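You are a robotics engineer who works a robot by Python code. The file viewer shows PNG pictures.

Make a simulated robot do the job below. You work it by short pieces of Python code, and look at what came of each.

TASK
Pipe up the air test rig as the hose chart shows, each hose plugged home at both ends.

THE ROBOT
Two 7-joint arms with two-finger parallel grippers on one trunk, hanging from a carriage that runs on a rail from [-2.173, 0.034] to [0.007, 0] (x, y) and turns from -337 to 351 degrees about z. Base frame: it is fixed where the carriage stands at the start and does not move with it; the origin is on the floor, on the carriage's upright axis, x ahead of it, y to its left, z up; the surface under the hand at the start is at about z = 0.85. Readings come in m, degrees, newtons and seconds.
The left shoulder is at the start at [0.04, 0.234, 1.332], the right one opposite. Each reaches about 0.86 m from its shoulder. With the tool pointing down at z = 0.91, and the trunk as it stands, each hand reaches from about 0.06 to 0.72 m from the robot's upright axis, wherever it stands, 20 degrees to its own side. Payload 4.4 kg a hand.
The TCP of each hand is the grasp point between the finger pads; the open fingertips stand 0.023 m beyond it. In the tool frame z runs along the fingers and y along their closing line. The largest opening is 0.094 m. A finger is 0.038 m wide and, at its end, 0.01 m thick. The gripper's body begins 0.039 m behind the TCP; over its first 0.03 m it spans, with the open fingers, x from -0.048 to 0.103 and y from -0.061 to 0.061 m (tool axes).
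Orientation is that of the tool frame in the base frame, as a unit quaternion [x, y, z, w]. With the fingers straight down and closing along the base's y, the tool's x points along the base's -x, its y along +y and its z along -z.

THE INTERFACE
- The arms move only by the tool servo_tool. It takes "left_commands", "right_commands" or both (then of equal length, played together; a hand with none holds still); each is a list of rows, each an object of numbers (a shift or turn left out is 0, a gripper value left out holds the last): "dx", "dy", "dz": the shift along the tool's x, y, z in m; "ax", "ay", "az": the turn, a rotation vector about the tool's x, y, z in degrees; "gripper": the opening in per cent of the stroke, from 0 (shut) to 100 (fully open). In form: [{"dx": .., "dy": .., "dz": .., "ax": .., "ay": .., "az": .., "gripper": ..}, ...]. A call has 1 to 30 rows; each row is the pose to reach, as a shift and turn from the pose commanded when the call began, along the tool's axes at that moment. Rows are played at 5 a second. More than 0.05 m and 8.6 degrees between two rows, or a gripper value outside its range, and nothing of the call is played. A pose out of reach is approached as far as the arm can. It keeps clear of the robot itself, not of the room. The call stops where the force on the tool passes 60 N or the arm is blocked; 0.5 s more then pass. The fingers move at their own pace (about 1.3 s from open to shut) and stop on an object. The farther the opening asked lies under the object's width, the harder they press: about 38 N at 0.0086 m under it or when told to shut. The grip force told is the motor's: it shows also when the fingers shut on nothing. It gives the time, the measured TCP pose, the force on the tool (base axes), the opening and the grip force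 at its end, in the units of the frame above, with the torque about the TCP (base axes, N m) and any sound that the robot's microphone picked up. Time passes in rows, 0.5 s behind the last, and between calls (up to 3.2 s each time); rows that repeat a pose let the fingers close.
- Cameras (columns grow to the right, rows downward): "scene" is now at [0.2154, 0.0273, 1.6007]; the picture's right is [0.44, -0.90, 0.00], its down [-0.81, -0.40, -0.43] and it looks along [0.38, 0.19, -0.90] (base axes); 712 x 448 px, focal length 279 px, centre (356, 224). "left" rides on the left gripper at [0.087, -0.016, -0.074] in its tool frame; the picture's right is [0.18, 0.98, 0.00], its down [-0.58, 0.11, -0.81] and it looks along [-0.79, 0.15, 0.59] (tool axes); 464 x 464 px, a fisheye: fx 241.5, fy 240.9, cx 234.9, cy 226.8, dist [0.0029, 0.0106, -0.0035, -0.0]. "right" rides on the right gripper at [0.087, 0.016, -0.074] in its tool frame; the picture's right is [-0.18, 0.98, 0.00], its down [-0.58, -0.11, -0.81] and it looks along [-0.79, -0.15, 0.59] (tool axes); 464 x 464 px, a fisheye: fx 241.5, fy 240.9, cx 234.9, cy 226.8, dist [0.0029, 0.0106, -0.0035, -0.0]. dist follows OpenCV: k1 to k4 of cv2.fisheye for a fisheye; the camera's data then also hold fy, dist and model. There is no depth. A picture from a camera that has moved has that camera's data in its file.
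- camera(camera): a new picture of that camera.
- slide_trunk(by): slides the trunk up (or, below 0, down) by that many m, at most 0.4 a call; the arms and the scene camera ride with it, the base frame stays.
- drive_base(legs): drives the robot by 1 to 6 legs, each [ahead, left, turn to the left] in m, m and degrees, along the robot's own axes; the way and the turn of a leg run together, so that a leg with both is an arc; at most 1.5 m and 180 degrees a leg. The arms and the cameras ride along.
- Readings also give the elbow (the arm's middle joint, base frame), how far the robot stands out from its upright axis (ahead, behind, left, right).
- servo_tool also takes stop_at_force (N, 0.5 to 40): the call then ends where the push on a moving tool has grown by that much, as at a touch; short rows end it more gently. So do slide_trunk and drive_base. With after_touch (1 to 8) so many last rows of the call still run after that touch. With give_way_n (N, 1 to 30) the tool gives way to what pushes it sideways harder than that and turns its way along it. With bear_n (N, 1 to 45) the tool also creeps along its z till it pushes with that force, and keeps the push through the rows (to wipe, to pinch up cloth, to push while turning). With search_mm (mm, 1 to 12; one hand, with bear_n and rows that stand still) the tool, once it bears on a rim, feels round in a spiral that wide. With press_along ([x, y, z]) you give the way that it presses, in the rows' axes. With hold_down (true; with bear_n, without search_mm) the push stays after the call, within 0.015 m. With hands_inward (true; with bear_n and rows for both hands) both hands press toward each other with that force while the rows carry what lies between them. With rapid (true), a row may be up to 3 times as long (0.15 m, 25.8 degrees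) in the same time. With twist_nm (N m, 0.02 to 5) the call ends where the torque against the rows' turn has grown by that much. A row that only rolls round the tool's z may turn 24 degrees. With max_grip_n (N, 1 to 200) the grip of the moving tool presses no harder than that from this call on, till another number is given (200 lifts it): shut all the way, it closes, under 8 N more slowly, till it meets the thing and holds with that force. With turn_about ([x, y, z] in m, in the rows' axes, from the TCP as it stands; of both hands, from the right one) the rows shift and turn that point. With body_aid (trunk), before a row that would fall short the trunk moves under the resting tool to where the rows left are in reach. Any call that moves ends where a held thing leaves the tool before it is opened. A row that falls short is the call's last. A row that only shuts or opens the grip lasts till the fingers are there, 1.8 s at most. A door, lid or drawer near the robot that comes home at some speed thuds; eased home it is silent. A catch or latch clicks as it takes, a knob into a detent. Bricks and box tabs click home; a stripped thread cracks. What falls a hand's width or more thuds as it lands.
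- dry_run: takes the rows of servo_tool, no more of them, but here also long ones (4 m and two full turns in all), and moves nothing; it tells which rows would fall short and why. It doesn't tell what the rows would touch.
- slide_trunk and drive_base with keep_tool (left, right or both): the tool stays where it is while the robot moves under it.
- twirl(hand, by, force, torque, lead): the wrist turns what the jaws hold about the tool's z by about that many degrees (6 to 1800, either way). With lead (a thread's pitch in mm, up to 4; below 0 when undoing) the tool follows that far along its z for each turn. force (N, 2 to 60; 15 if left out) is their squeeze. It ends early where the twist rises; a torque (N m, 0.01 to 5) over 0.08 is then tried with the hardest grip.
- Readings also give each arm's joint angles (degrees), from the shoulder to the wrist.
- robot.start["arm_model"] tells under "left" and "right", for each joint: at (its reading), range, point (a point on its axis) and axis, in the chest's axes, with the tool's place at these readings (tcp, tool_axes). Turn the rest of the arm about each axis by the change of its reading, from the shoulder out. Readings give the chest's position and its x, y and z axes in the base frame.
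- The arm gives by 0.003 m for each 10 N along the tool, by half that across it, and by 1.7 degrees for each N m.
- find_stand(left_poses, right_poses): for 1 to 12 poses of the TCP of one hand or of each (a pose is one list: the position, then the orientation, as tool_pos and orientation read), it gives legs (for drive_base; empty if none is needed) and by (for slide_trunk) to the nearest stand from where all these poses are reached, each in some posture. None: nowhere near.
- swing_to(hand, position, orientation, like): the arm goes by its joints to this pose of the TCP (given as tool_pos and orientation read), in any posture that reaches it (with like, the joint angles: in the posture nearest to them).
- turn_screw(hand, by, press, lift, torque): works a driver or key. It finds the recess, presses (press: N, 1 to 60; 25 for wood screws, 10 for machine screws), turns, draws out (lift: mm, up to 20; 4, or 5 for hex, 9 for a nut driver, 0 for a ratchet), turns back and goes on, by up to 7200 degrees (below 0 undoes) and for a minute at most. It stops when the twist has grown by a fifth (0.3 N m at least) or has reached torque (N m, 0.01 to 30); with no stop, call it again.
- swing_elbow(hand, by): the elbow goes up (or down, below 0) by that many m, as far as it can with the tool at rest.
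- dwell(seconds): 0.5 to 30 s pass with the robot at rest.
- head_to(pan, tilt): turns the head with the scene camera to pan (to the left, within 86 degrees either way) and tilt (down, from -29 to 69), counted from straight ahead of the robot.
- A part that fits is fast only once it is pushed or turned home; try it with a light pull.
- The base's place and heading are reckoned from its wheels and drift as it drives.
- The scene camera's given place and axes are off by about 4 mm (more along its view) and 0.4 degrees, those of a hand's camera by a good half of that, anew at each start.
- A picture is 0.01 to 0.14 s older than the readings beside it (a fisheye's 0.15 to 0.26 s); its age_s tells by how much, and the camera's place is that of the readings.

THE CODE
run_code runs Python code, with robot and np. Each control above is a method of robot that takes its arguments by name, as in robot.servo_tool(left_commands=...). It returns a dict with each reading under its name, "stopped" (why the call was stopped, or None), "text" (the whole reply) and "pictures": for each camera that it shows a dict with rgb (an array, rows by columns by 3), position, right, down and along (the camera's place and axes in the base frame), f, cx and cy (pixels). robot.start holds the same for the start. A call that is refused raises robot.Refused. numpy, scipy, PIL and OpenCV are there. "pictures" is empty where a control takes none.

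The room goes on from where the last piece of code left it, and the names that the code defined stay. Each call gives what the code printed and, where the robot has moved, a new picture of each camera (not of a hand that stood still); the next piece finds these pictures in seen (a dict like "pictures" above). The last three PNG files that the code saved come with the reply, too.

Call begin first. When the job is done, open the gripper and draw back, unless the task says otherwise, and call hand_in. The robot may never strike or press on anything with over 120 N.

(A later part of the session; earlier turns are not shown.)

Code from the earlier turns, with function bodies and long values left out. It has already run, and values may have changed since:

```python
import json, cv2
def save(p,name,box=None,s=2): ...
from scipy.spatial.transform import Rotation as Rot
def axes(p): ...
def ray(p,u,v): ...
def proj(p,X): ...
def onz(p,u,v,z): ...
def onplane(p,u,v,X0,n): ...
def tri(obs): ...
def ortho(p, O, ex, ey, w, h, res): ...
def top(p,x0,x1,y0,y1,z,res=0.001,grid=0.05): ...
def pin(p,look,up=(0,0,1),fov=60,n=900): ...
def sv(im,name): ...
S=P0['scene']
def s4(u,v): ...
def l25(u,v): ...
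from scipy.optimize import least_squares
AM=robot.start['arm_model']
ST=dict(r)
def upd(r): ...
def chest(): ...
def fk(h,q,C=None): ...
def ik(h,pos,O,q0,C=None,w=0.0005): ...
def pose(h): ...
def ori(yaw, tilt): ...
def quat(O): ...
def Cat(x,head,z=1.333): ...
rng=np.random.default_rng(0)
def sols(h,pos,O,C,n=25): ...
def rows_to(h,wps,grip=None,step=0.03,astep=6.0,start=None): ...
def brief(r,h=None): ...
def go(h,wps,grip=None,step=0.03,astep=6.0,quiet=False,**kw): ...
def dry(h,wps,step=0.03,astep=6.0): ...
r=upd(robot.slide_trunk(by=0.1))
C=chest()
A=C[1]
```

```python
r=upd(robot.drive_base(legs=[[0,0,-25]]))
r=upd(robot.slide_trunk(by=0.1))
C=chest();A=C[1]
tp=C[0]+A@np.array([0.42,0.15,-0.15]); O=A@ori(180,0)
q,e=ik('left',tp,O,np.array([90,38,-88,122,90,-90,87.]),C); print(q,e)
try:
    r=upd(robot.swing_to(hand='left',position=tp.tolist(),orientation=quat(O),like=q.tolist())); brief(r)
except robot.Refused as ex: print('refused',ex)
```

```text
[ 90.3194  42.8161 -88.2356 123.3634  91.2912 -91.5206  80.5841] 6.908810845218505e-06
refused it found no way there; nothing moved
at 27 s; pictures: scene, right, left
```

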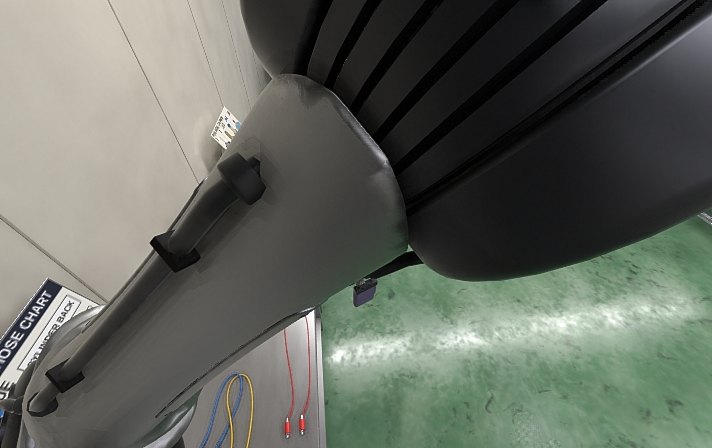

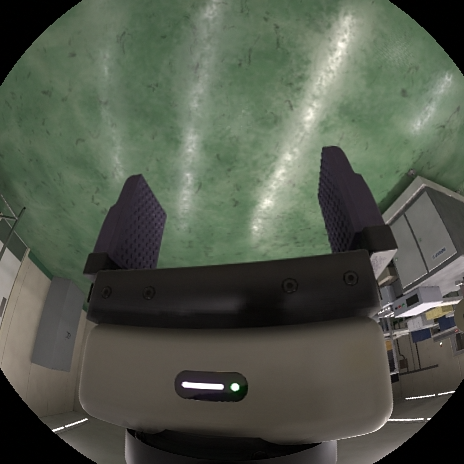

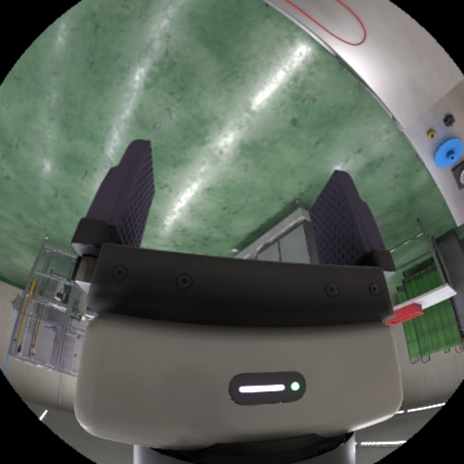

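```python
def swingcheck(h,qa,qb,C=None):
    qa=np.array(qa,float);qb=np.array(qb,float)
    Ps=[fk(h,qa+(qb-qa)*s,C) for s in np.linspace(0,1,21)]
    T=np.array([p[0] for p in Ps]); E=np.array([p[2][3] for p in Ps])
    d=T[-1]-T[0]; s=np.clip((T-T[0])@d/max(d@d,1e-9),0,1)
    dev=np.linalg.norm(T-T[0]-s[:,None]*d,axis=1).max(); sink=min(T[0,2],T[-1,2])-T[:,2].min()
    print('dev %.2f sink %.2f'%(dev,sink),'end',T[-1].round(2),'z',Ps[-1][1][:,2].round(2),'Tmin',T.min(0).round(2),'Tmax',T.max(0).round(2),'Emin',E.min(0).round(2),'Emax',E.max(0).round(2))
def swingq(h,q):
    T,O,_=fk(h,q)
    r=upd(robot.swing_to(hand=h,position=T.tolist(),orientation=quat(O),like=[float(v) for v in q])); brief(r,h); return r
chain=[ST['left_joint angles'],[100,0,100,70,75,20,100],[60,20,20,60,80,-10,95],[65,35,-50,70,85,-50,90],[90,42.8,-88,123,91,-91.5,80.6]]
for a,b in zip(chain,chain[1:]): swingcheck('left',a,b)
print(chest())
```

```text
dev 0.03 sink 0.00 end [ 0.87 -0.31  1.49] z [ 0.9   0.02 -0.44] Tmin [ 0.44 -0.31  1.39] Tmax [ 0.87 -0.2   1.49] Emin [ 0.23 -0.28  1.59] Emax [ 0.4  -0.21  1.8 ]
dev 0.16 sink 0.00 end [ 0.8  -0.47  1.61] z [ 0.57 -0.64  0.51] Tmin [ 0.8  -0.47  1.49] Tmax [ 0.92 -0.25  1.68] Emin [ 0.4  -0.28  1.38] Emax [ 0.48 -0.19  1.59]
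dev 0.11 sink 0.00 end [ 0.49 -0.6   1.4 ] z [-0.34 -0.79 -0.52] Tmin [ 0.49 -0.62  1.4 ] Tmax [ 0.8  -0.47  1.63] Emin [ 0.48 -0.19  1.38] Emax [ 0.52 -0.15  1.41]
dev 0.07 sink 0.00 end [ 0.3  -0.34  1.38] z [-0. -0. -1.] Tmin [ 0.29 -0.6   1.38] Tmax [ 0.49 -0.34  1.42] Emin [ 0.52 -0.16  1.41] Emax [ 0.56 -0.14  1.53]
(array([-0.0002,  0.0007,  1.5313]), array([[ 0.3716,  0.9284,  0.    ],
       [-0.9284,  0.3716,  0.    ],
       [ 0.    ,  0.    ,  1.    ]]))
at 27 s; pictures: none, as the robot has not moved
```

```python
for q in chain[1:]:
    try: swingq('left',q)
    except robot.Refused as ex: print('refused',q,ex); break
r=upd(robot.head_to(pan=86,tilt=40))
```

```text
left t 29.4 pos [0.8695, -0.3077, 1.4946] z [ 0.901  0.018 -0.434] x [-0.078  0.99  -0.12 ] F [0.7, -0.6, 0.3] M [-0.02, -0.02, -0.01] w 0.094 g 0.1 q [99.7, -0.1, 99.5, 70.1, 76.0, 20.4, 99.5] elb [0.3997, -0.2823, 1.5908]
left t 32.1 pos [0.8039, -0.4744, 1.6096] z [ 0.577 -0.636  0.512] x [-0.367  0.359  0.858] F [0.3, -0.6, 0.2] M [-0.01, 0.0, -0.01] w 0.094 g 0.0 q [102.0, 1.6, 114.2, 60.2, 29.8, -57.0, 41.0] elb [0.4066, -0.2761, 1.5968]
left t 37.4 pos [0.4838, -0.6019, 1.3979] z [-0.33  -0.793 -0.512] x [-0.913  0.131  0.386] F [1.1, 0.4, 0.4] M [0.0, -0.01, 0.0] w 0.094 g 0.0 q [63.4, 34.0, -46.8, 70.3, 82.4, -51.2, 90.2] elb [0.5217, -0.1565, 1.4034]
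left t 39.6 pos [0.2958, -0.336, 1.3801] z [-0.001 -0.002 -1.   ] x [-0.377  0.926 -0.001] F [-0.4, 0.1, 0.2] M [0.0, -0.02, -0.01] w 0.094 g 0.0 q [88.6, 42.7, -86.4, 123.0, 90.5, -92.5, 80.5] elb [0.5578, -0.1388, 1.5252]
at 41 s; pictures: scene, left
```

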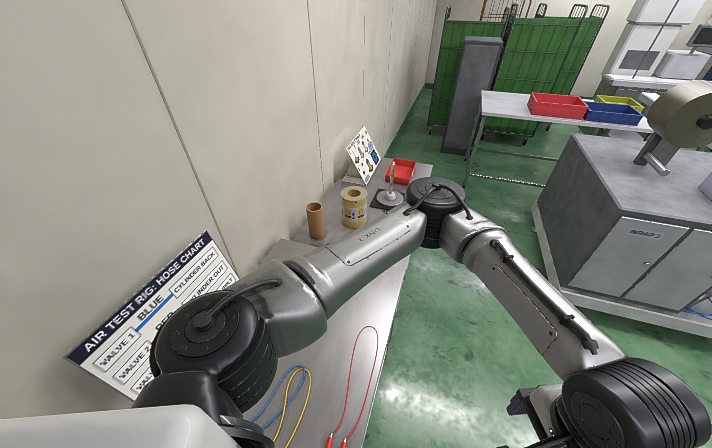

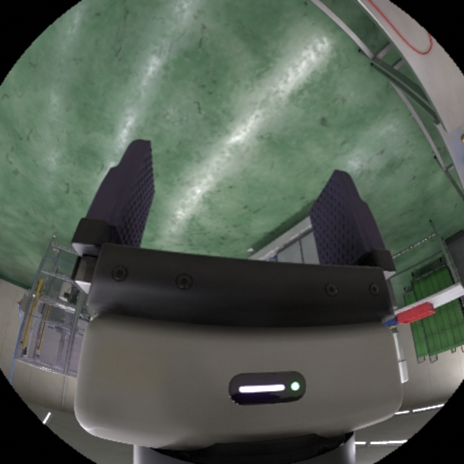

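```python
S1=seen['scene']
save(S1,'a.png',(340,40,500,200),6)
save(S1,'b.png',(40,210,300,420),5)
print({a:b for a,b in S1.items() if a!='rgb'})
print(r['text'])
```

```text
{'position': array([ 0.1414, -0.1223,  1.8313]), 'right': array([ 0.3057, -0.9521,  0.    ]), 'down': array([-0.6116, -0.1964, -0.7664]), 'along': array([ 0.7297,  0.2343, -0.6423]), 'f': 279.1, 'cx': 356.0, 'cy': 224.0, 'age_s': 0.073}
time_s: 41.0
left_tool_pos: [0.2957, -0.3362, 1.38]
left_orientation: [0.558, 0.83, -0.003, -0.001]
left_wrist_force: [0.7, 0.1, 0.5]
left_moment: [0.05, -0.03, -0.01]
left_gripper_width: 0.094
left_grasp_force: 0.1
left_joint angles: [88.6, 42.7, -86.4, 122.9, 90.6, -92.5, 80.6]
left_elbow: [0.5569, -0.1402, 1.5254]
right_tool_pos: [-0.0467, -0.4763, 1.3963]
right_orientation: [0.56, 0.828, 0.0, 0.0]
right_wrist_force: [0.3, 0.6, 0.3]
right_moment: [-0.01, 0.01, -0.02]
right_gripper_width: 0.094
right_grasp_force: 0.0
right_joint angles: [100.0, 53.3, -97.2, 124.2, -84.5, 87.4, -109.6]
right_elbow: [-0.3712, -0.4579, 1.5704]
trunk travel left (down, up): [-0.668, 0.102]
robot x, y, heading: [-0.0001, -0.0026, -68.0]
stands out: [0.473, 0.094, 0.533, 0.586]
chest position: [0.0001, -0.0002, 1.5299]
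chest axes: [[0.3716, -0.9284, 0.0], [0.9284, 0.3716, 0.0], [0.0, 0.0, 1.0]]
head pan, tilt: [86.0, 40.0]
at 41 s; pictures: a.png, b.png
```

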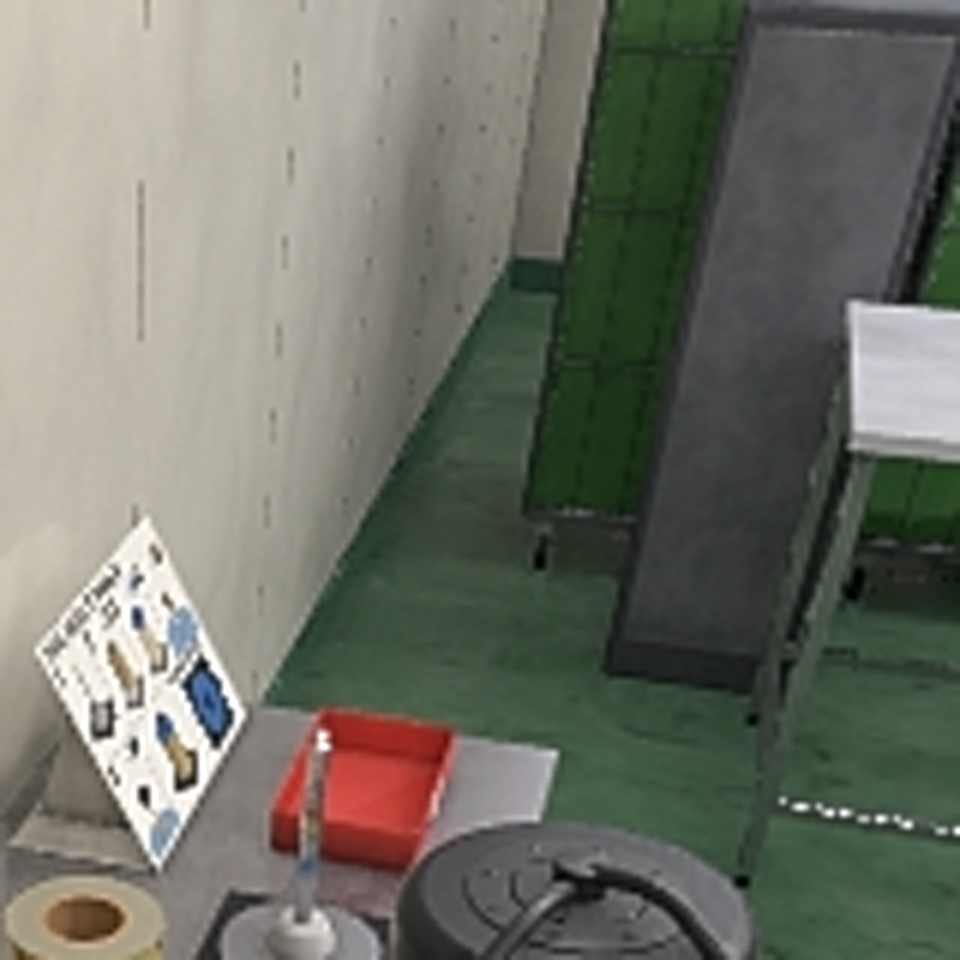

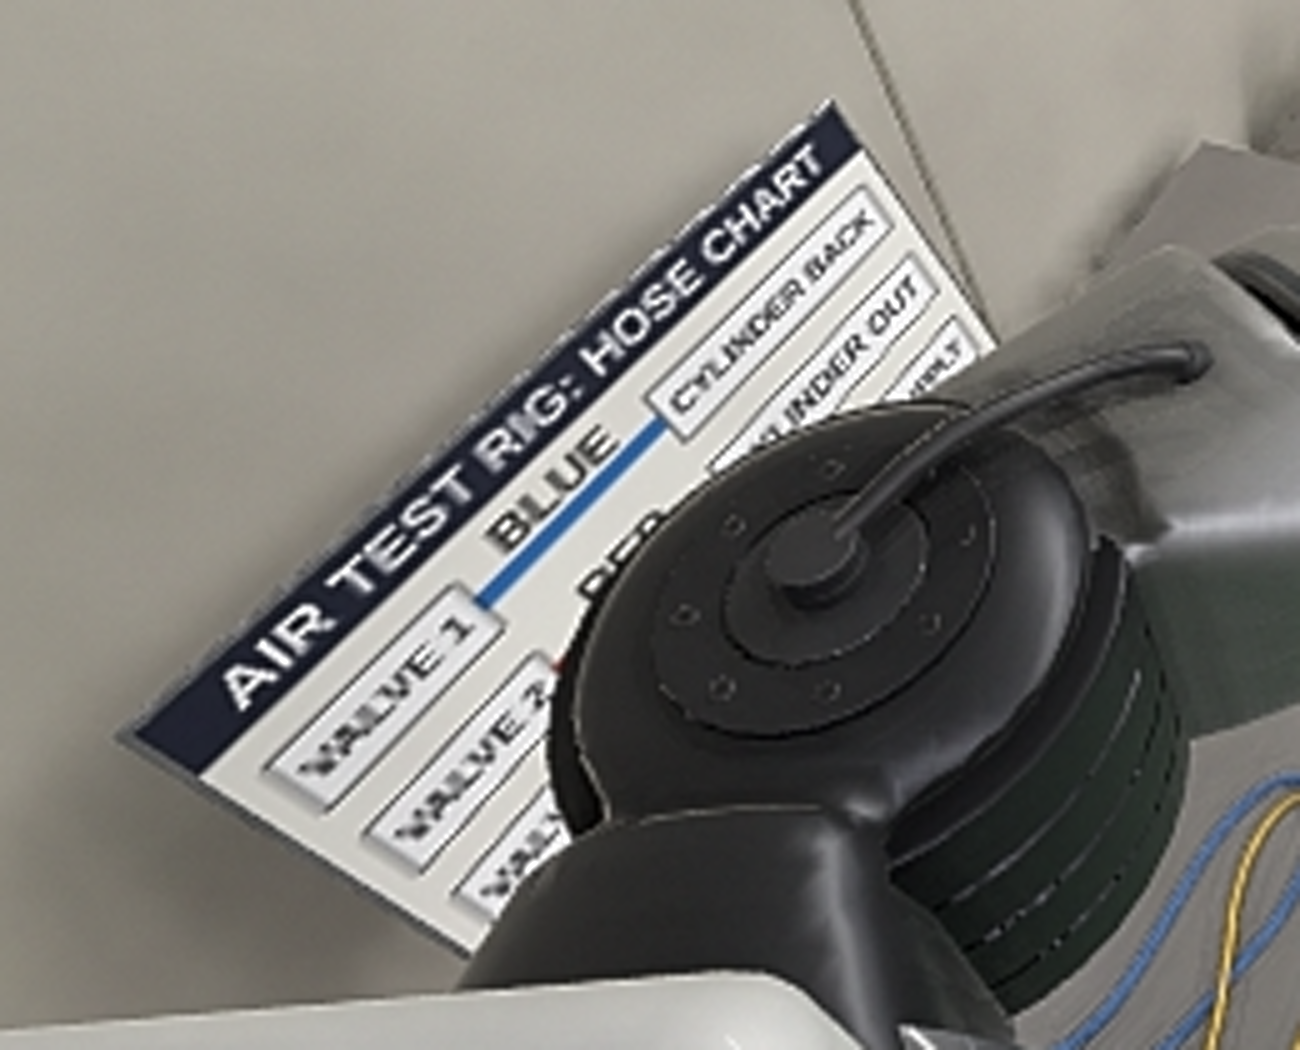

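```python
for u,v in [(510,292),(400,495),(285,705)]:
    print(onz(S1,340+u/6,40+v/6,0))
for u,v in [(510,258),(400,452),(258,705)]:
    print(onz(S1,340+u/6,40+v/6,0.15))
print(onz(S1,40+1200/5,210+140/5,0.85), onz(S,130+772/4,80+15/4,0.85))
for z in (1.2,1.25,1.3): print(onz(S1,40+130/5,210+737/5,z),onz(S1,40+832/5,210+102/5,z))
```

```text
[7.5951 0.5145 0.    ]
[ 5.2161  0.5469 -0.    ]
[3.7661 0.5694 0.    ]
[7.4837 0.5243 0.15  ]
[5.1438 0.5519 0.15  ]
[3.4512 0.5688 0.15  ]
[1.029  0.5749 0.85  ] [1.0229 0.5694 0.85  ]
[0.2163 0.5848 1.2   ] [0.6693 0.5857 1.2   ]
[0.2104 0.5288 1.25  ] [0.6275 0.5297 1.25  ]
[0.2045 0.4728 1.3   ] [0.5857 0.4736 1.3   ]
at 41 s; pictures: none, as the robot has not moved
```

```python
pr=robot.camera(camera='right'); upd(pr); pr=pr['pictures']['right']
T,O=pose('right')
ims=[]
for sy in (1,-1):
    im=ortho(pr,T+O@np.array([0,sy*0.047,-0.005]),O[:,0],O[:,2],0.08,0.09,0.00015).copy()
    for k in range(-4,5):
        u=int((0.04+k*0.01)/0.00015); cv2.line(im,(u,0),(u,600),(0,255,255) if k else (255,0,0),1)
        v=int((0.05+k*0.01)/0.00015); cv2.line(im,(0,v),(600,v),(0,255,255) if k else (255,0,0),1)
    ims.append(im)
sv(np.hstack(ims),'a.png')
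C0=(np.zeros(3),np.eye(3))
for q in ([-10,20,-25,120,90,-60,80],[-10,20,-25,120,90,60,80],[0,25,-35,120,60,-60,80],[10,25,-40,125,45,-70,80],[10,20,-35,125,0,-70,80]):
    T,O,pts=fk('left',q,C0); print(q,'elb',pts[3].round(2),'wr',pts[5].round(2),'T',T.round(2),'z',O[:,2].round(2),'x',O[:,0].round(2),np.hypot(*pts[3][:2]).round(2),np.hypot(*pts[5][:2]).round(2),np.hypot(*T[:2]).round(2))
```

```text
[-10, 20, -25, 120, 90, -60, 80] elb [ 0.01  0.35 -0.36] wr [ 0.29  0.19 -0.32] T [ 0.29  0.02 -0.34] z [ 0.01 -1.   -0.1 ] x [-0.45 -0.09  0.89] 0.35 0.34 0.29
[-10, 20, -25, 120, 90, 60, 80] elb [ 0.01  0.35 -0.36] wr [ 0.29  0.19 -0.32] T [ 0.42  0.26 -0.27] z [0.82 0.48 0.3 ] x [-0.2  -0.25  0.95] 0.35 0.34 0.5
[0, 25, -35, 120, 60, -60, 80] elb [ 0.07  0.38 -0.35] wr [ 0.31  0.16 -0.3 ] T [ 0.33  0.03 -0.38] z [ 0.1  -0.84 -0.53] x [-0.76 -0.41  0.5 ] 0.38 0.35 0.33
[10, 25, -40, 125, 45, -70, 80] elb [ 0.12  0.37 -0.34] wr [ 0.33  0.14 -0.23] T [ 0.36  0.03 -0.34] z [ 0.2  -0.7  -0.69] x [-0.9  -0.4   0.15] 0.39 0.36 0.36
[10, 20, -35, 125, 0, -70, 80] elb [ 0.13  0.35 -0.35] wr [ 0.34  0.14 -0.21] T [ 0.47  0.1  -0.31] z [ 0.78 -0.25 -0.57] x [-0.57 -0.66 -0.5 ] 0.37 0.37 0.48
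at 41 s; pictures: a.png
```

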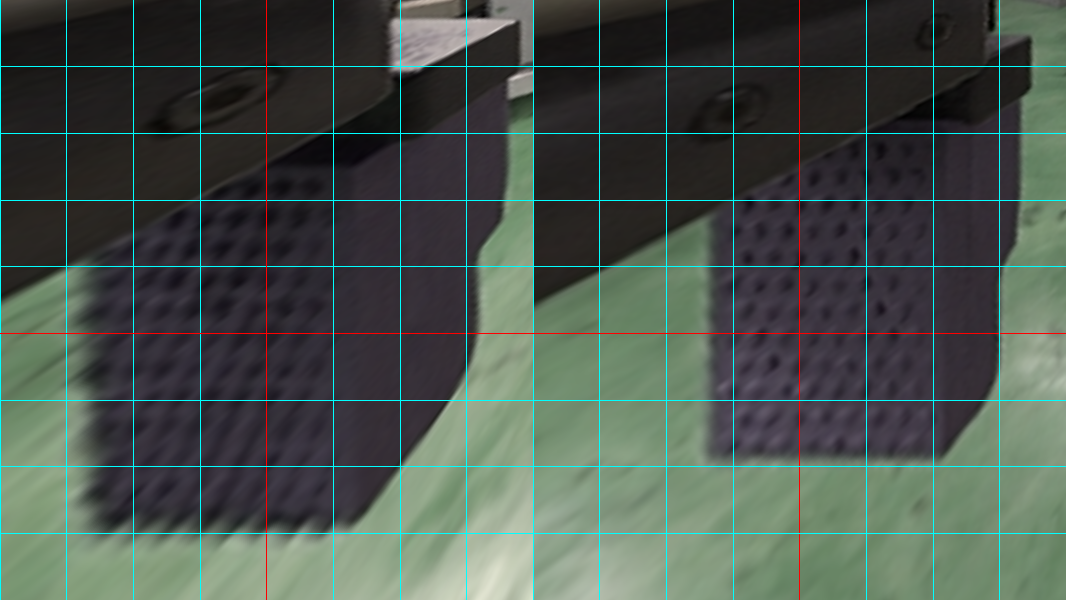

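```python
r=upd(robot.slide_trunk(by=0.06))
qt=[0,25,-35,120,60,-60,80]
swingcheck('left',ST['left_joint angles'],qt)
r=swingq('left',qt)
print(r['stands out'])
T,O,pts=fk('left',ST['left_joint angles']); rad=np.hypot(pts[:,0],pts[:,1]); print(rad,pts[:,2])
if rad.max()<0.42:
    r=upd(robot.drive_base(legs=[[0,0,68]])); print(r['robot x, y, heading'],r['stands out'],r['stopped'])
    r=upd(robot.head_to(pan=45,tilt=55))
```

```text
dev 0.05 sink 0.00 end [ 0.15 -0.29  1.21] z [-0.74 -0.41 -0.53] Tmin [ 0.14 -0.34  1.21] Tmax [ 0.3  -0.29  1.44] Emin [ 0.37 -0.15  1.24] Emax [0.56 0.08 1.59]
left t 46.1 pos [0.1479, -0.2929, 1.2087] z [-0.743 -0.409 -0.53 ] x [-0.664  0.556  0.501] F [-0.2, 0.7, -0.6] M [0.0, 0.0, -0.02] w 0.094 g 0.0 q [0.4, 25.4, -35.7, 119.7, 60.1, -59.2, 80.2] elb [0.375, 0.0773, 1.2463]
[0.473, 0.094, 0.457, 0.586]
[0.1657 0.2371 0.2849 0.384  0.3475 0.3499 0.3362] [1.5902 1.5902 1.4887 1.2443 1.2405 1.2925 1.2634]
[-0.0008, 0.0011, 0.4] [0.473, 0.094, 0.457, 0.585] None
at 51 s; pictures: scene, right, left
```

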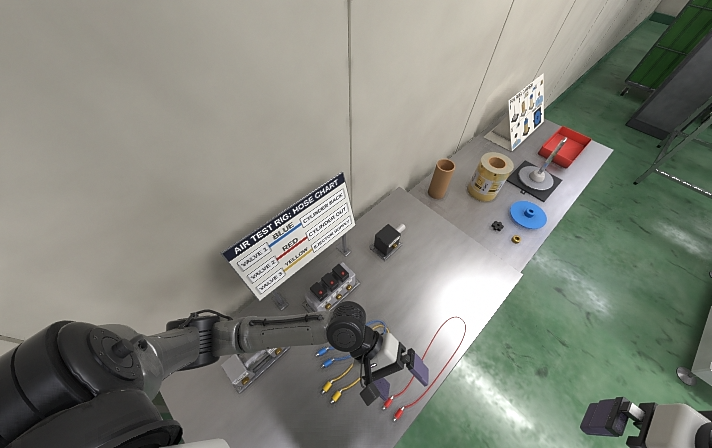

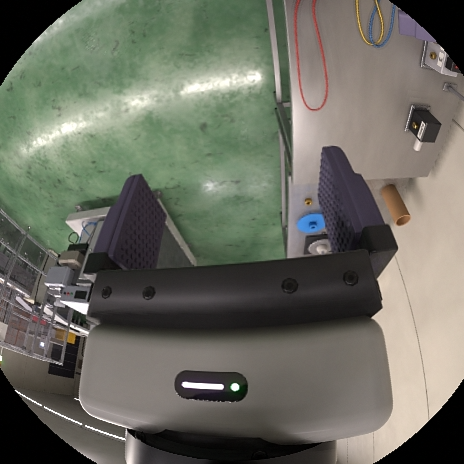

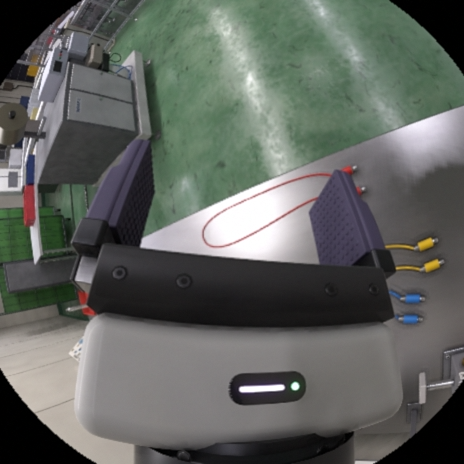

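```python
save(seen['scene'],'b.png',(210,160,370,310),6)
r=upd(robot.drive_base(legs=[[0,0,60]])); print(r['robot x, y, heading'],r['stands out'],r['stopped'])
r=upd(robot.head_to(pan=70,tilt=55)); Sa=robot.camera(camera='scene')['pictures']['scene']
sv(Sa['rgb'],'a.png')
r=upd(robot.head_to(pan=-5,tilt=65)); brief(r)
```

```text
[-0.0004, -0.003, 60.9] [0.473, 0.094, 0.457, 0.585] None
left t 56.9 pos [0.1363, 0.2979, 1.2076] z [ 0.784 -0.322 -0.531] x [-0.018 -0.866  0.499] F [0.1, 0.8, -0.4] M [0.0, 0.03, 0.05] w 0.094 g 0.1 q [0.4, 25.4, -35.7, 119.7, 60.1, -59.3, 80.3] elb [-0.2928, 0.2447, 1.247]
right t 56.9 pos [0.3993, 0.2613, 1.4561] z [ 0.  0. -1.] x [-0.492 -0.87  -0.   ] F [0.5, 0.0, -0.3] M [0.02, -0.01, 0.0] w 0.094 g 0.1 q [100.2, 53.2, -97.5, 124.2, -84.6, 87.1, -109.6] elb [0.5877, -0.0029, 1.6305]
at 57 s; pictures: scene, right, left, b.png, a.png
```

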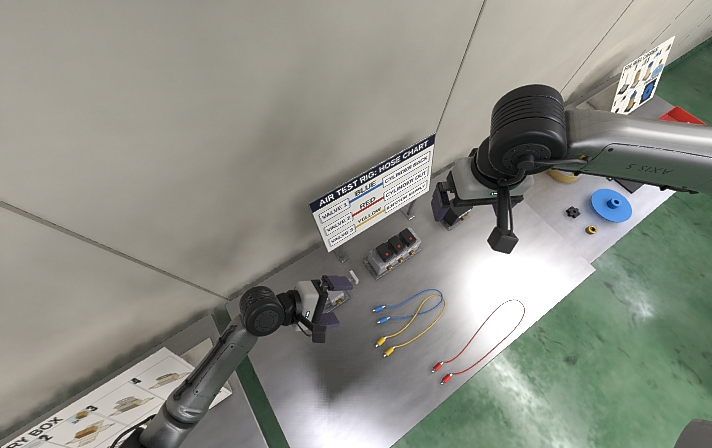

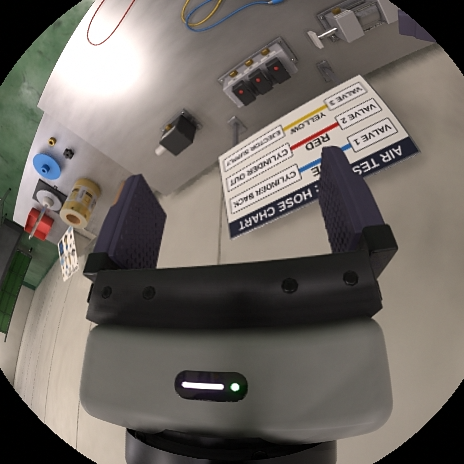

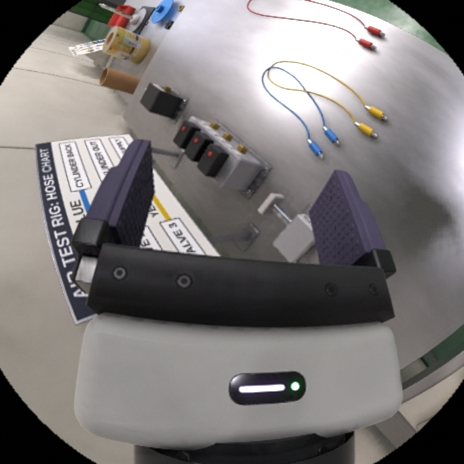

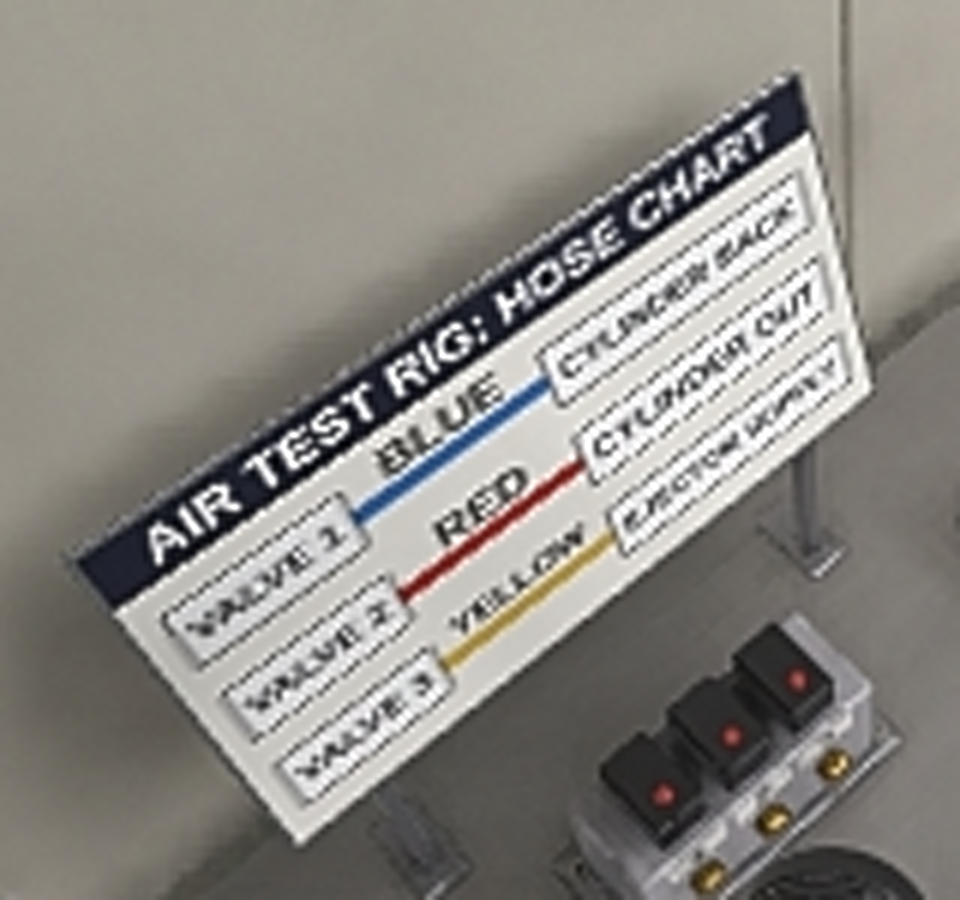

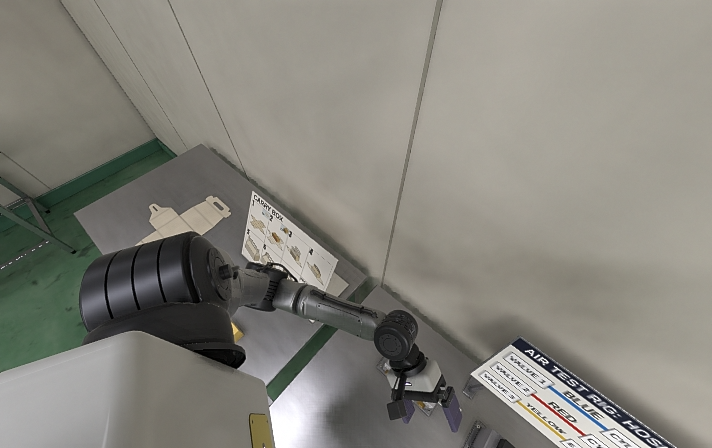

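```python
for q in ([-60,70,0,30,0,0,80],[-60,70,-30,30,0,0,80],[-60,70,30,60,60,-30,80],[-50,65,-40,110,60,-60,80],[-55,70,-20,120,60,-60,80],[-55,70,0,125,60,-60,80],[-55,70,20,125,60,-60,80],[-55,70,40,125,60,-60,80]):
    T,O,pts=fk('left',q); print(q,'elb',pts[3].round(2),'wr',pts[5].round(2),'T',T.round(2),'z',O[:,2].round(2),'x',O[:,0].round(2)); swingcheck('left',ST['left_joint angles'],q)
```

```text
[-60, 70, 0, 30, 0, 0, 80] elb [-0.54  0.24  1.5 ] wr [-0.79  0.36  1.33] T [-0.91  0.42  1.24] z [-0.71  0.39 -0.58] x [-0.22 -0.91 -0.35]
dev 0.30 sink 0.29 end [-0.91  0.42  1.24] z [-0.71  0.39 -0.58] Tmin [-0.91  0.3   0.92] Tmax [0.14 0.42 1.24] Emin [-0.54  0.19  1.24] Emax [-0.3   0.24  1.5 ]
[-60, 70, -30, 30, 0, 0, 80] elb [-0.54  0.22  1.5 ] wr [-0.81  0.28  1.31] T [-0.93  0.3   1.21] z [-0.75  0.15 -0.64] x [-0.32 -0.94  0.16]
dev 0.32 sink 0.32 end [-0.93  0.3   1.21] z [-0.75  0.15 -0.64] Tmin [-0.93  0.26  0.88] Tmax [0.14 0.32 1.21] Emin [-0.54  0.18  1.24] Emax [-0.3   0.24  1.5 ]
[-60, 70, 30, 60, 60, -30, 80] elb [-0.54  0.25  1.51] wr [-0.65  0.51  1.34] T [-0.72  0.57  1.21] z [-0.45  0.41 -0.8 ] x [ 0.8  -0.23 -0.56]
dev 0.20 sink 0.20 end [-0.72  0.57  1.21] z [-0.45  0.41 -0.8 ] Tmin [-0.72  0.3   1.01] Tmax [0.14 0.57 1.21] Emin [-0.54  0.2   1.24] Emax [-0.3   0.25  1.51]
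[-50, 65, -40, 110, 60, -60, 80] elb [-0.53  0.21  1.46] wr [-0.37  0.17  1.18] T [-0.4   0.04  1.08] z [-0.2  -0.76 -0.62] x [ 0.46 -0.63  0.62]
dev 0.09 sink 0.04 end [-0.4   0.04  1.08] z [-0.2  -0.76 -0.62] Tmin [-0.4   0.04  1.04] Tmax [0.14 0.3  1.21] Emin [-0.53  0.19  1.24] Emax [-0.3   0.24  1.46]
[-55, 70, -20, 120, 60, -60, 80] elb [-0.54  0.24  1.49] wr [-0.34  0.26  1.23] T [-0.35  0.17  1.1 ] z [-0.09 -0.57 -0.81] x [ 0.37 -0.78  0.5 ]
dev 0.07 sink 0.02 end [-0.35  0.17  1.1 ] z [-0.09 -0.57 -0.81] Tmin [-0.35  0.17  1.07] Tmax [0.14 0.3  1.21] Emin [-0.54  0.2   1.24] Emax [-0.3   0.24  1.49]
[-55, 70, 0, 125, 60, -60, 80] elb [-0.53  0.25  1.49] wr [-0.3   0.35  1.29] T [-0.29  0.31  1.13] z [ 0.06 -0.29 -0.96] x [ 0.34 -0.89  0.29]
dev 0.05 sink 0.02 end [-0.29  0.31  1.13] z [ 0.06 -0.29 -0.96] Tmin [-0.29  0.3   1.11] Tmax [0.14 0.31 1.21] Emin [-0.53  0.2   1.24] Emax [-0.3   0.25  1.49]
[-55, 70, 20, 125, 60, -60, 80] elb [-0.53  0.25  1.5 ] wr [-0.3   0.44  1.36] T [-0.27  0.44  1.2 ] z [ 0.14  0.05 -0.99] x [ 0.39 -0.92  0.01]
dev 0.07 sink 0.06 end [-0.27  0.44  1.2 ] z [ 0.14  0.05 -0.99] Tmin [-0.27  0.3   1.14] Tmax [0.14 0.44 1.21] Emin [-0.53  0.21  1.24] Emax [-0.3   0.25  1.5 ]
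[-55, 70, 40, 125, 60, -60, 80] elb [-0.53  0.26  1.51] wr [-0.3   0.49  1.46] T [-0.27  0.55  1.31] z [ 0.2   0.38 -0.9 ] x [ 0.46 -0.85 -0.25]
dev 0.10 sink 0.04 end [-0.27  0.55  1.31] z [ 0.2   0.38 -0.9 ] Tmin [-0.27  0.3   1.16] Tmax [0.14 0.55 1.31] Emin [-0.53  0.21  1.24] Emax [-0.3   0.26  1.51]
at 57 s; pictures: none, as the robot has not moved
```

```python
ch=[[-55,70,0,125,60,-60,80],[-55,72,-90,115,0,-30,80]]
swingcheck('left',ST['left_joint angles'],ch[0]); swingcheck('left',ch[0],ch[1])
for q in ch:
    swingq('left',q)
C=chest(); Cl=(C[0]+[0,0,-0.25],C[1])
qr=np.array(ST['right_joint angles'])
for pos,O in [([0.415,0.2,1.0],ori(90,30)),([0.3,0.15,0.95],ori(180,30)),([0.415,0.3,0.92],ori(90,30)),([0.714,0.3,0.92],ori(90,30)),([0.16,0.3,0.92],ori(90,30)),([0.05,0.3,0.92],ori(90,30))]:
    s=sols('right',pos,O,Cl,20)
    print(pos)
    for m,q,e in s[:7]: print('   ',round(m),np.round(q).astype(int).tolist(),np.round(e,2).tolist())
```

```text
dev 0.05 sink 0.02 end [-0.29  0.31  1.13] z [ 0.06 -0.29 -0.96] Tmin [-0.29  0.3   1.11] Tmax [0.14 0.31 1.21] Emin [-0.53  0.2   1.24] Emax [-0.3   0.25  1.49]
dev 0.11 sink 0.05 end [-0.51 -0.2   1.27] z [-0.2  -0.81 -0.56] Tmin [-0.51 -0.2   1.08] Tmax [-0.29  0.31  1.27] Emin [-0.55  0.22  1.49] Emax [-0.53  0.25  1.51]
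left t 59.6 pos [-0.2912, 0.3069, 1.1355] z [ 0.061 -0.281 -0.958] x [ 0.341 -0.896  0.284] F [0.7, -0.2, -0.2] M [0.03, 0.01, 0.01] w 0.094 g 0.0 q [-55.4, 70.5, -0.2, 124.9, 59.8, -59.1, 80.4] elb [-0.5352, 0.2488, 1.4919]
left t 63.1 pos [-0.5087, -0.1992, 1.2673] z [-0.192 -0.803 -0.564] x [-0.44  -0.443  0.781] F [0.8, -0.5, 0.0] M [0.02, 0.05, 0.0] w 0.094 g 0.0 q [-54.3, 71.8, -91.0, 114.6, -1.4, -29.7, 81.6] elb [-0.5474, 0.2153, 1.5008]
[0.415, 0.2, 1.0]
    11 [82, 67, -123, 133, -152, 45, 62] [0.6, -0.1, 1.3]
    11 [50, 70, -86, 133, -146, 52, 47] [0.58, -0.14, 1.24]
    11 [34, 69, -67, 133, -144, 56, 41] [0.57, -0.16, 1.21]
    11 [31, 69, -64, 133, -144, 57, 39] [0.56, -0.16, 1.21]
    11 [1, 54, -26, 133, -141, 70, 20] [0.5, -0.2, 1.11]
    11 [-1, 51, -22, 133, -141, 73, 17] [0.48, -0.2, 1.1]
    11 [58, 70, -95, 133, 33, -51, -130] [0.59, -0.14, 1.26]
[0.3, 0.15, 0.95]
    18 [18, 55, -54, 126, -108, 74, -64] [0.52, -0.14, 1.12]
    18 [8, 49, -39, 126, -111, 84, -68] [0.49, -0.16, 1.08]
    18 [43, 60, -83, 126, 76, -59, 120] [0.56, -0.1, 1.18]
    18 [30, 58, -68, 126, 75, -66, 118] [0.55, -0.12, 1.15]
    18 [24, 57, -61, 126, 74, -70, 117] [0.54, -0.13, 1.14]
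    18 [1, 41, -28, 126, 66, -94, 108] [0.44, -0.17, 1.05]
    5 [-6, 25, -13, 126, -123, 110, -81] [0.35, -0.16, 1.0]
[0.415, 0.3, 0.92]
    34 [52, 53, -91, 110, 34, -47, -133] [0.56, -0.04, 1.19]
    27 [38, 51, -72, 110, 35, -53, -145] [0.54, -0.07, 1.14]
    19 [41, 52, -75, 110, -145, 52, 38] [0.55, -0.07, 1.15]
    19 [2, -4, 7, 110, 13, -88, 145] [0.22, -0.03, 0.97]
    18 [49, 53, -87, 110, -146, 48, 44] [0.56, -0.05, 1.18]
    18 [18, 43, -44, 110, -146, 63, 18] [0.48, -0.1, 1.07]
    17 [57, 52, -96, 110, -147, 46, 50] [0.57, -0.04, 1.2]
[0.714, 0.3, 0.92]
    57 [46, 51, -61, 59, -92, 45, -34] [0.56, -0.05, 1.17]
    57 [49, 52, -66, 59, -89, 43, -34] [0.56, -0.04, 1.18]
    57 [51, 53, -71, 59, -85, 41, -35] [0.57, -0.04, 1.19]
    57 [55, 53, -78, 59, -82, 39, -35] [0.57, -0.04, 1.2]
    55 [62, 54, -92, 59, -72, 34, -37] [0.58, -0.03, 1.22]
    31 [39, 8, 43, 59, 8, -84, 109] [0.41, 0.1, 1.07]
    28 [58, 53, -85, 59, 103, -36, 144] [0.57, -0.03, 1.21]
[0.16, 0.3, 0.92]
    26 [64, 19, -117, 118, 19, -73, -89] [0.46, 0.15, 1.17]
    26 [20, 21, -69, 118, 6, -83, -135] [0.38, -0.01, 1.01]
    26 [16, 19, -64, 118, 4, -84, -140] [0.36, -0.03, 0.99]
    19 [74, 12, -128, 118, 20, -68, -75] [0.44, 0.2, 1.22]
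    17 [75, 11, -130, 118, 21, -68, -74] [0.44, 0.2, 1.23]
    5 [86, 0, -142, 118, 21, -61, -56] [0.39, 0.25, 1.29]
    2 [-19, -21, -21, 118, -16, -77, 158] [0.05, -0.09, 1.0]
[0.05, 0.3, 0.92]
    28 [44, 8, -101, 112, 12, -87, -102] [0.37, 0.13, 1.06]
    28 [42, 8, -99, 112, 11, -87, -104] [0.36, 0.12, 1.06]
    26 [32, 9, -90, 112, 5, -89, -115] [0.34, 0.08, 1.02]
    12 [78, -11, -133, 112, 29, -71, -60] [0.32, 0.27, 1.24]
    4 [-22, -19, -39, 112, 153, 74, -3] [0.05, -0.1, 1.01]
    2 [-6, -4, -54, 112, 162, 84, 20] [0.17, -0.07, 0.97]
    2 [54, 4, -111, 112, -162, 84, 90] [0.37, 0.18, 1.11]
at 63 s; pictures: scene, left
```

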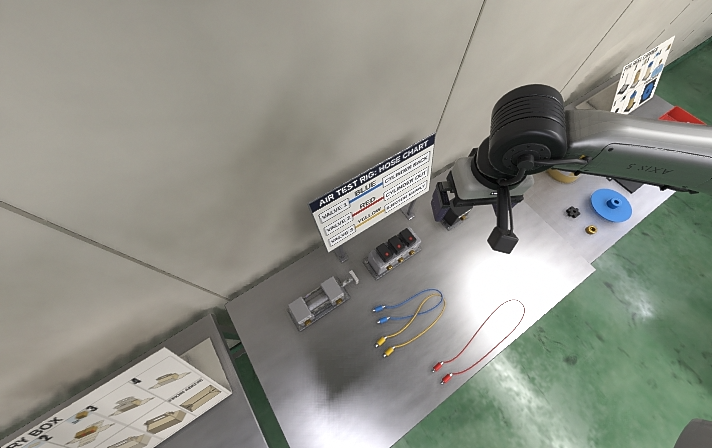

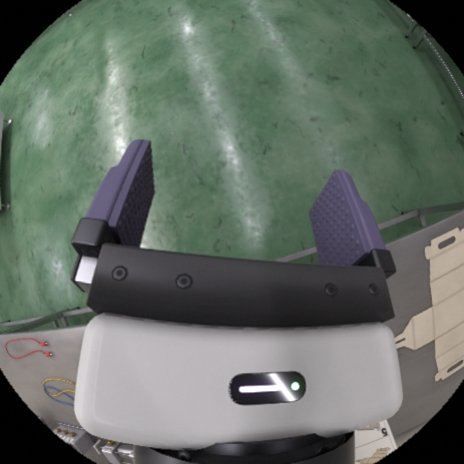

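```python
def safe_go(h,wps,**kw):
    if isinstance(wps,tuple): wps=[wps]
    d=robot.dry_run(**{h+'_commands':rows_to(h,wps,None,kw.get('step',0.03),kw.get('astep',6.0))})
    if 'every row is in reach' not in d['text']:
        print('NOT MOVED:',d['text']); raise RuntimeError('reach')
    return go(h,wps,**kw)
def cam(c='right'):
    r=robot.camera(camera=c); upd(r); p=r['pictures'][c]
    if c in('left','right'):
        p['T'],p['O']=pose(c); p['w']=ST[c+'_gripper_width']
    return p
r=safe_go('right',([0.45,0.17,1.27],ori(180,15)))
r=upd(robot.slide_trunk(by=-0.2)); brief(r)
r=safe_go('right',([0.47,0.17,0.94],ori(180,15)))
H1=cam()
save(H1,'a.png',None,2.5)
sv(top(H1,0.2,0.56,0.05,0.3,0.853,0.0003,None),'b.png')
```

```text
right t 65.6 pos [0.4485, 0.1712, 1.2721] z [-0.262 -0.002 -0.965] x [-0.965  0.     0.262] F [0.4, -0.2, -0.6] M [0.01, 0.02, -0.02] w 0.094 g 0.0 q [77.7, 69.3, -105.4, 120.4, -92.9, 63.7, -70.6] elb [0.5924, -0.1115, 1.5498]
extra {"right joints allow a turn about the tool's z of": [240.0, -100.0]}
txt ["right joints allow a turn about the tool's z of: [240.0, -100.0]"]
left t 68.5 pos [-0.5076, -0.1979, 1.0678] z [-0.193 -0.803 -0.565] x [-0.44  -0.444  0.781] F [0.3, 0.5, 0.0] M [-0.02, 0.01, -0.02] w 0.094 g 0.1 q [-50.9, 71.6, -94.6, 114.4, -2.0, -29.7, 83.3] elb [-0.5429, 0.2178, 1.3037]
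right t 68.5 pos [0.45, 0.1721, 1.0725] z [-0.262 -0.002 -0.965] x [-0.965 -0.002  0.262] F [-1.0, 0.2, -0.1] M [-0.02, 0.07, 0.01] w 0.094 g 0.1 q [79.2, 69.2, -107.1, 120.5, -92.7, 63.2, -70.6] elb [0.5986, -0.1092, 1.3545]
right t 69.8 pos [0.4699, 0.1709, 0.9425] z [-0.254 -0.002 -0.967] x [-0.967  0.002  0.254] F [-0.3, 0.3, 0.2] M [-0.02, 0.05, 0.01] w 0.094 g 0.1 q [65.5, 61.5, -109.4, 103.8, -97.5, 50.0, -77.5] elb [0.5857, -0.0776, 1.3011]
extra {"right joints allow a turn about the tool's z of": [250.0, -90.0]}
txt ["right joints allow a turn about the tool's z of: [250.0, -90.0]"]
at 70 s; pictures: scene, right, left, a.png, b.png
```

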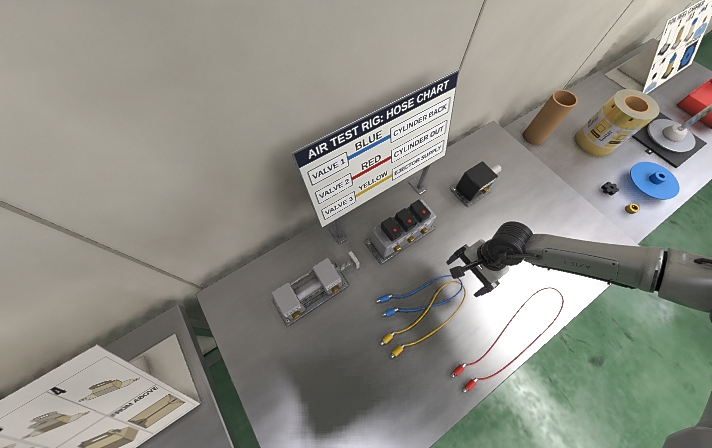

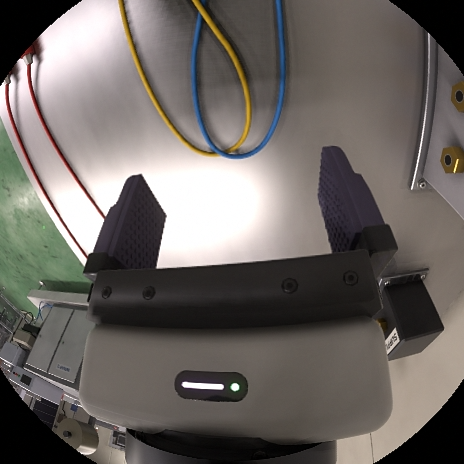

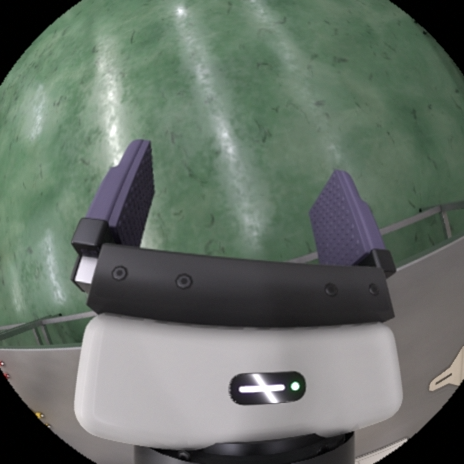

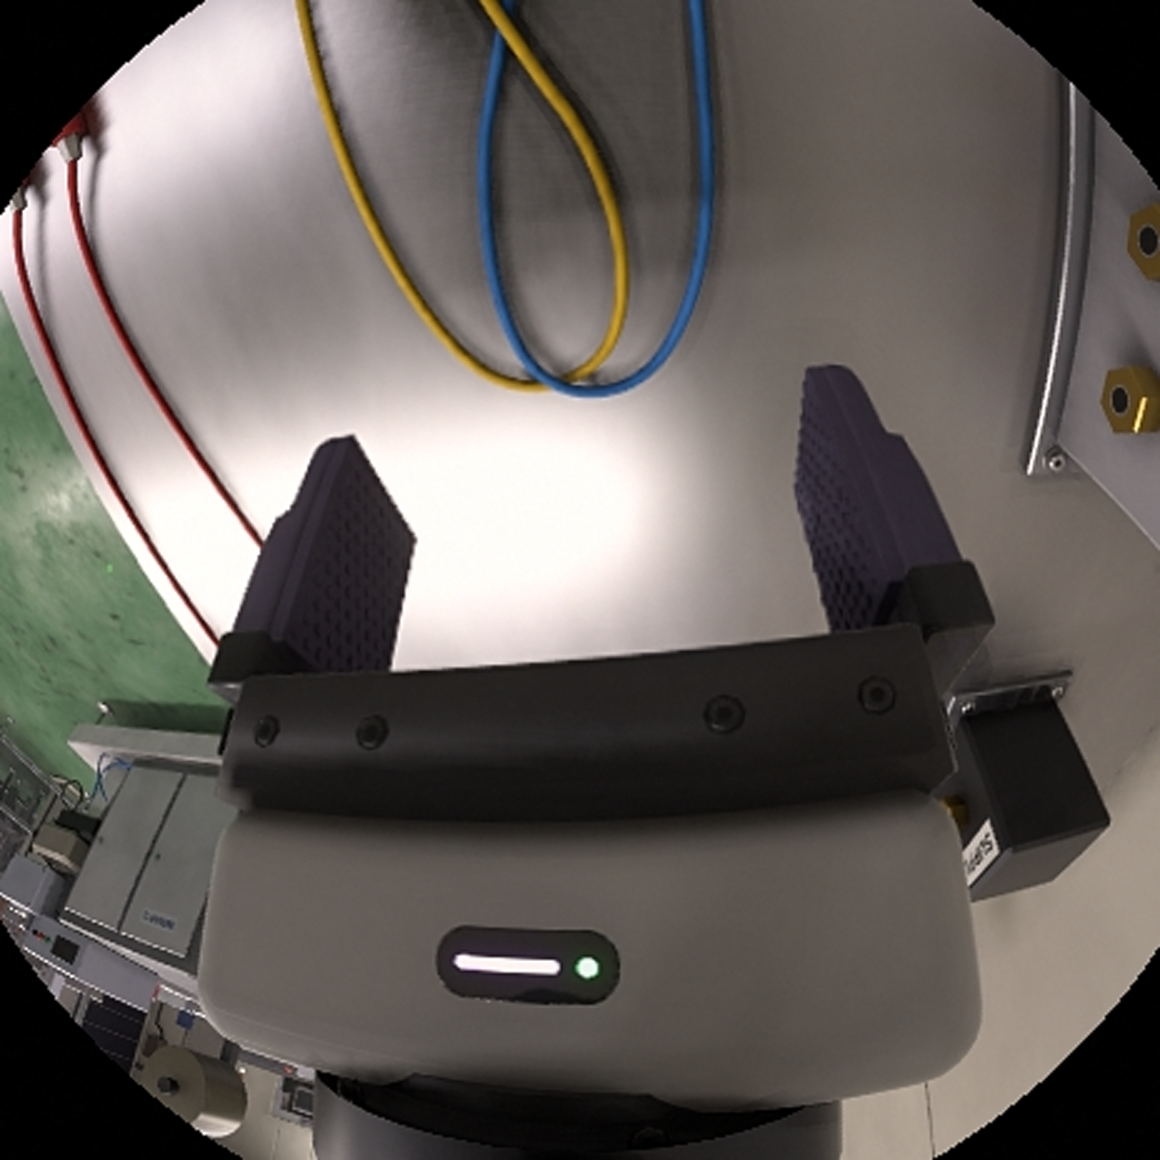

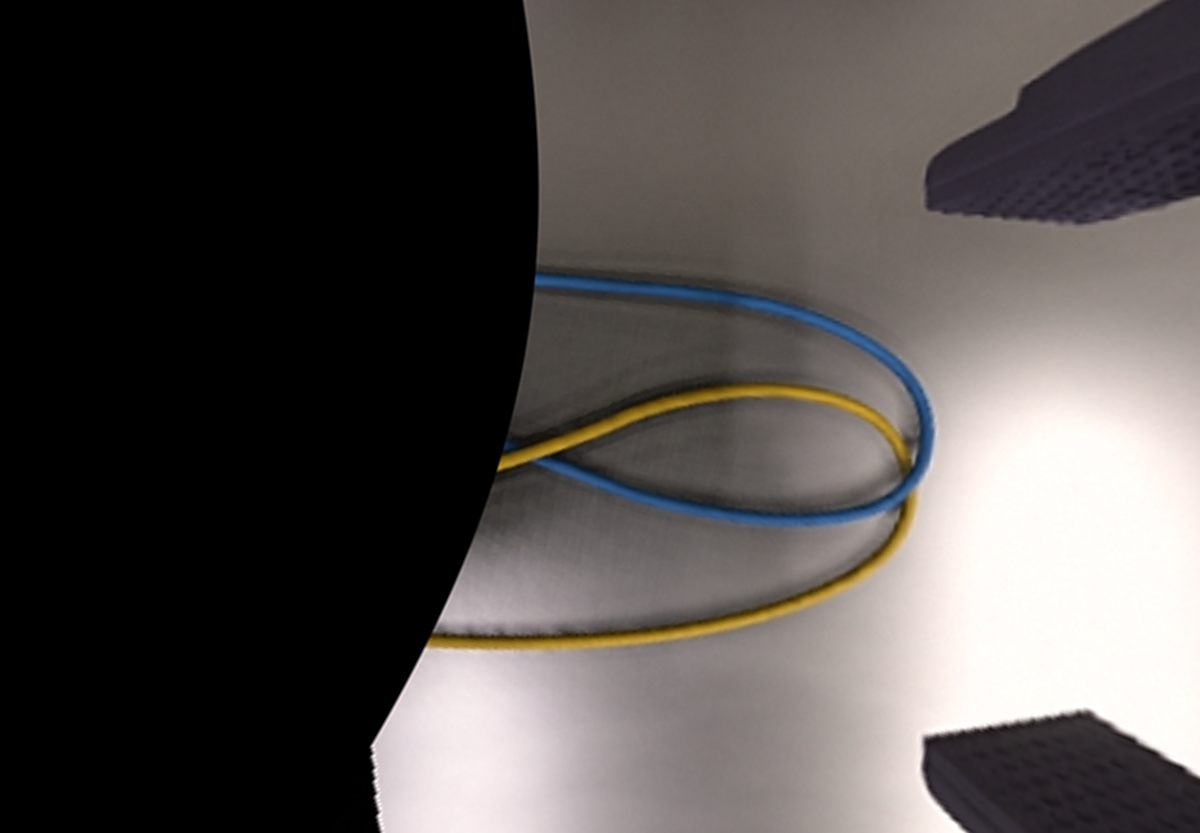

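```python
V={}
r=safe_go('right',([0.27,0.20,0.94],ori(180,25)),quiet=True); V['p1']=cam()
r=safe_go('right',([0.25,0.15,0.91],ori(180,25)),quiet=True); V['p2']=cam()
brief(r,'right')
save(V['p1'],'a.png',(60,0,420,280),3.5)
save(V['p2'],'b.png',(60,0,420,280),3.5)
sv(top(V['p2'],0.16,0.31,0.11,0.29,0.858,0.00015,0.01),'c.png')
```

```text
right t 72.9 pos [0.2523, 0.1495, 0.9088] z [-0.424  0.002 -0.906] x [-0.906  0.002  0.424] F [0.4, -0.9, 0.1] M [0.0, 0.03, 0.01] w 0.094 g 0.1 q [53.8, 46.8, -112.0, 117.7, -121.0, 44.1, -42.3] elb [0.5532, -0.0155, 1.2179]
extra {"right joints allow a turn about the tool's z of": [290.0, -160.0]}
txt ["right joints allow a turn about the tool's z of: [290.0, -160.0]"]
at 73 s; pictures: scene, right, a.png, b.png, c.png
```

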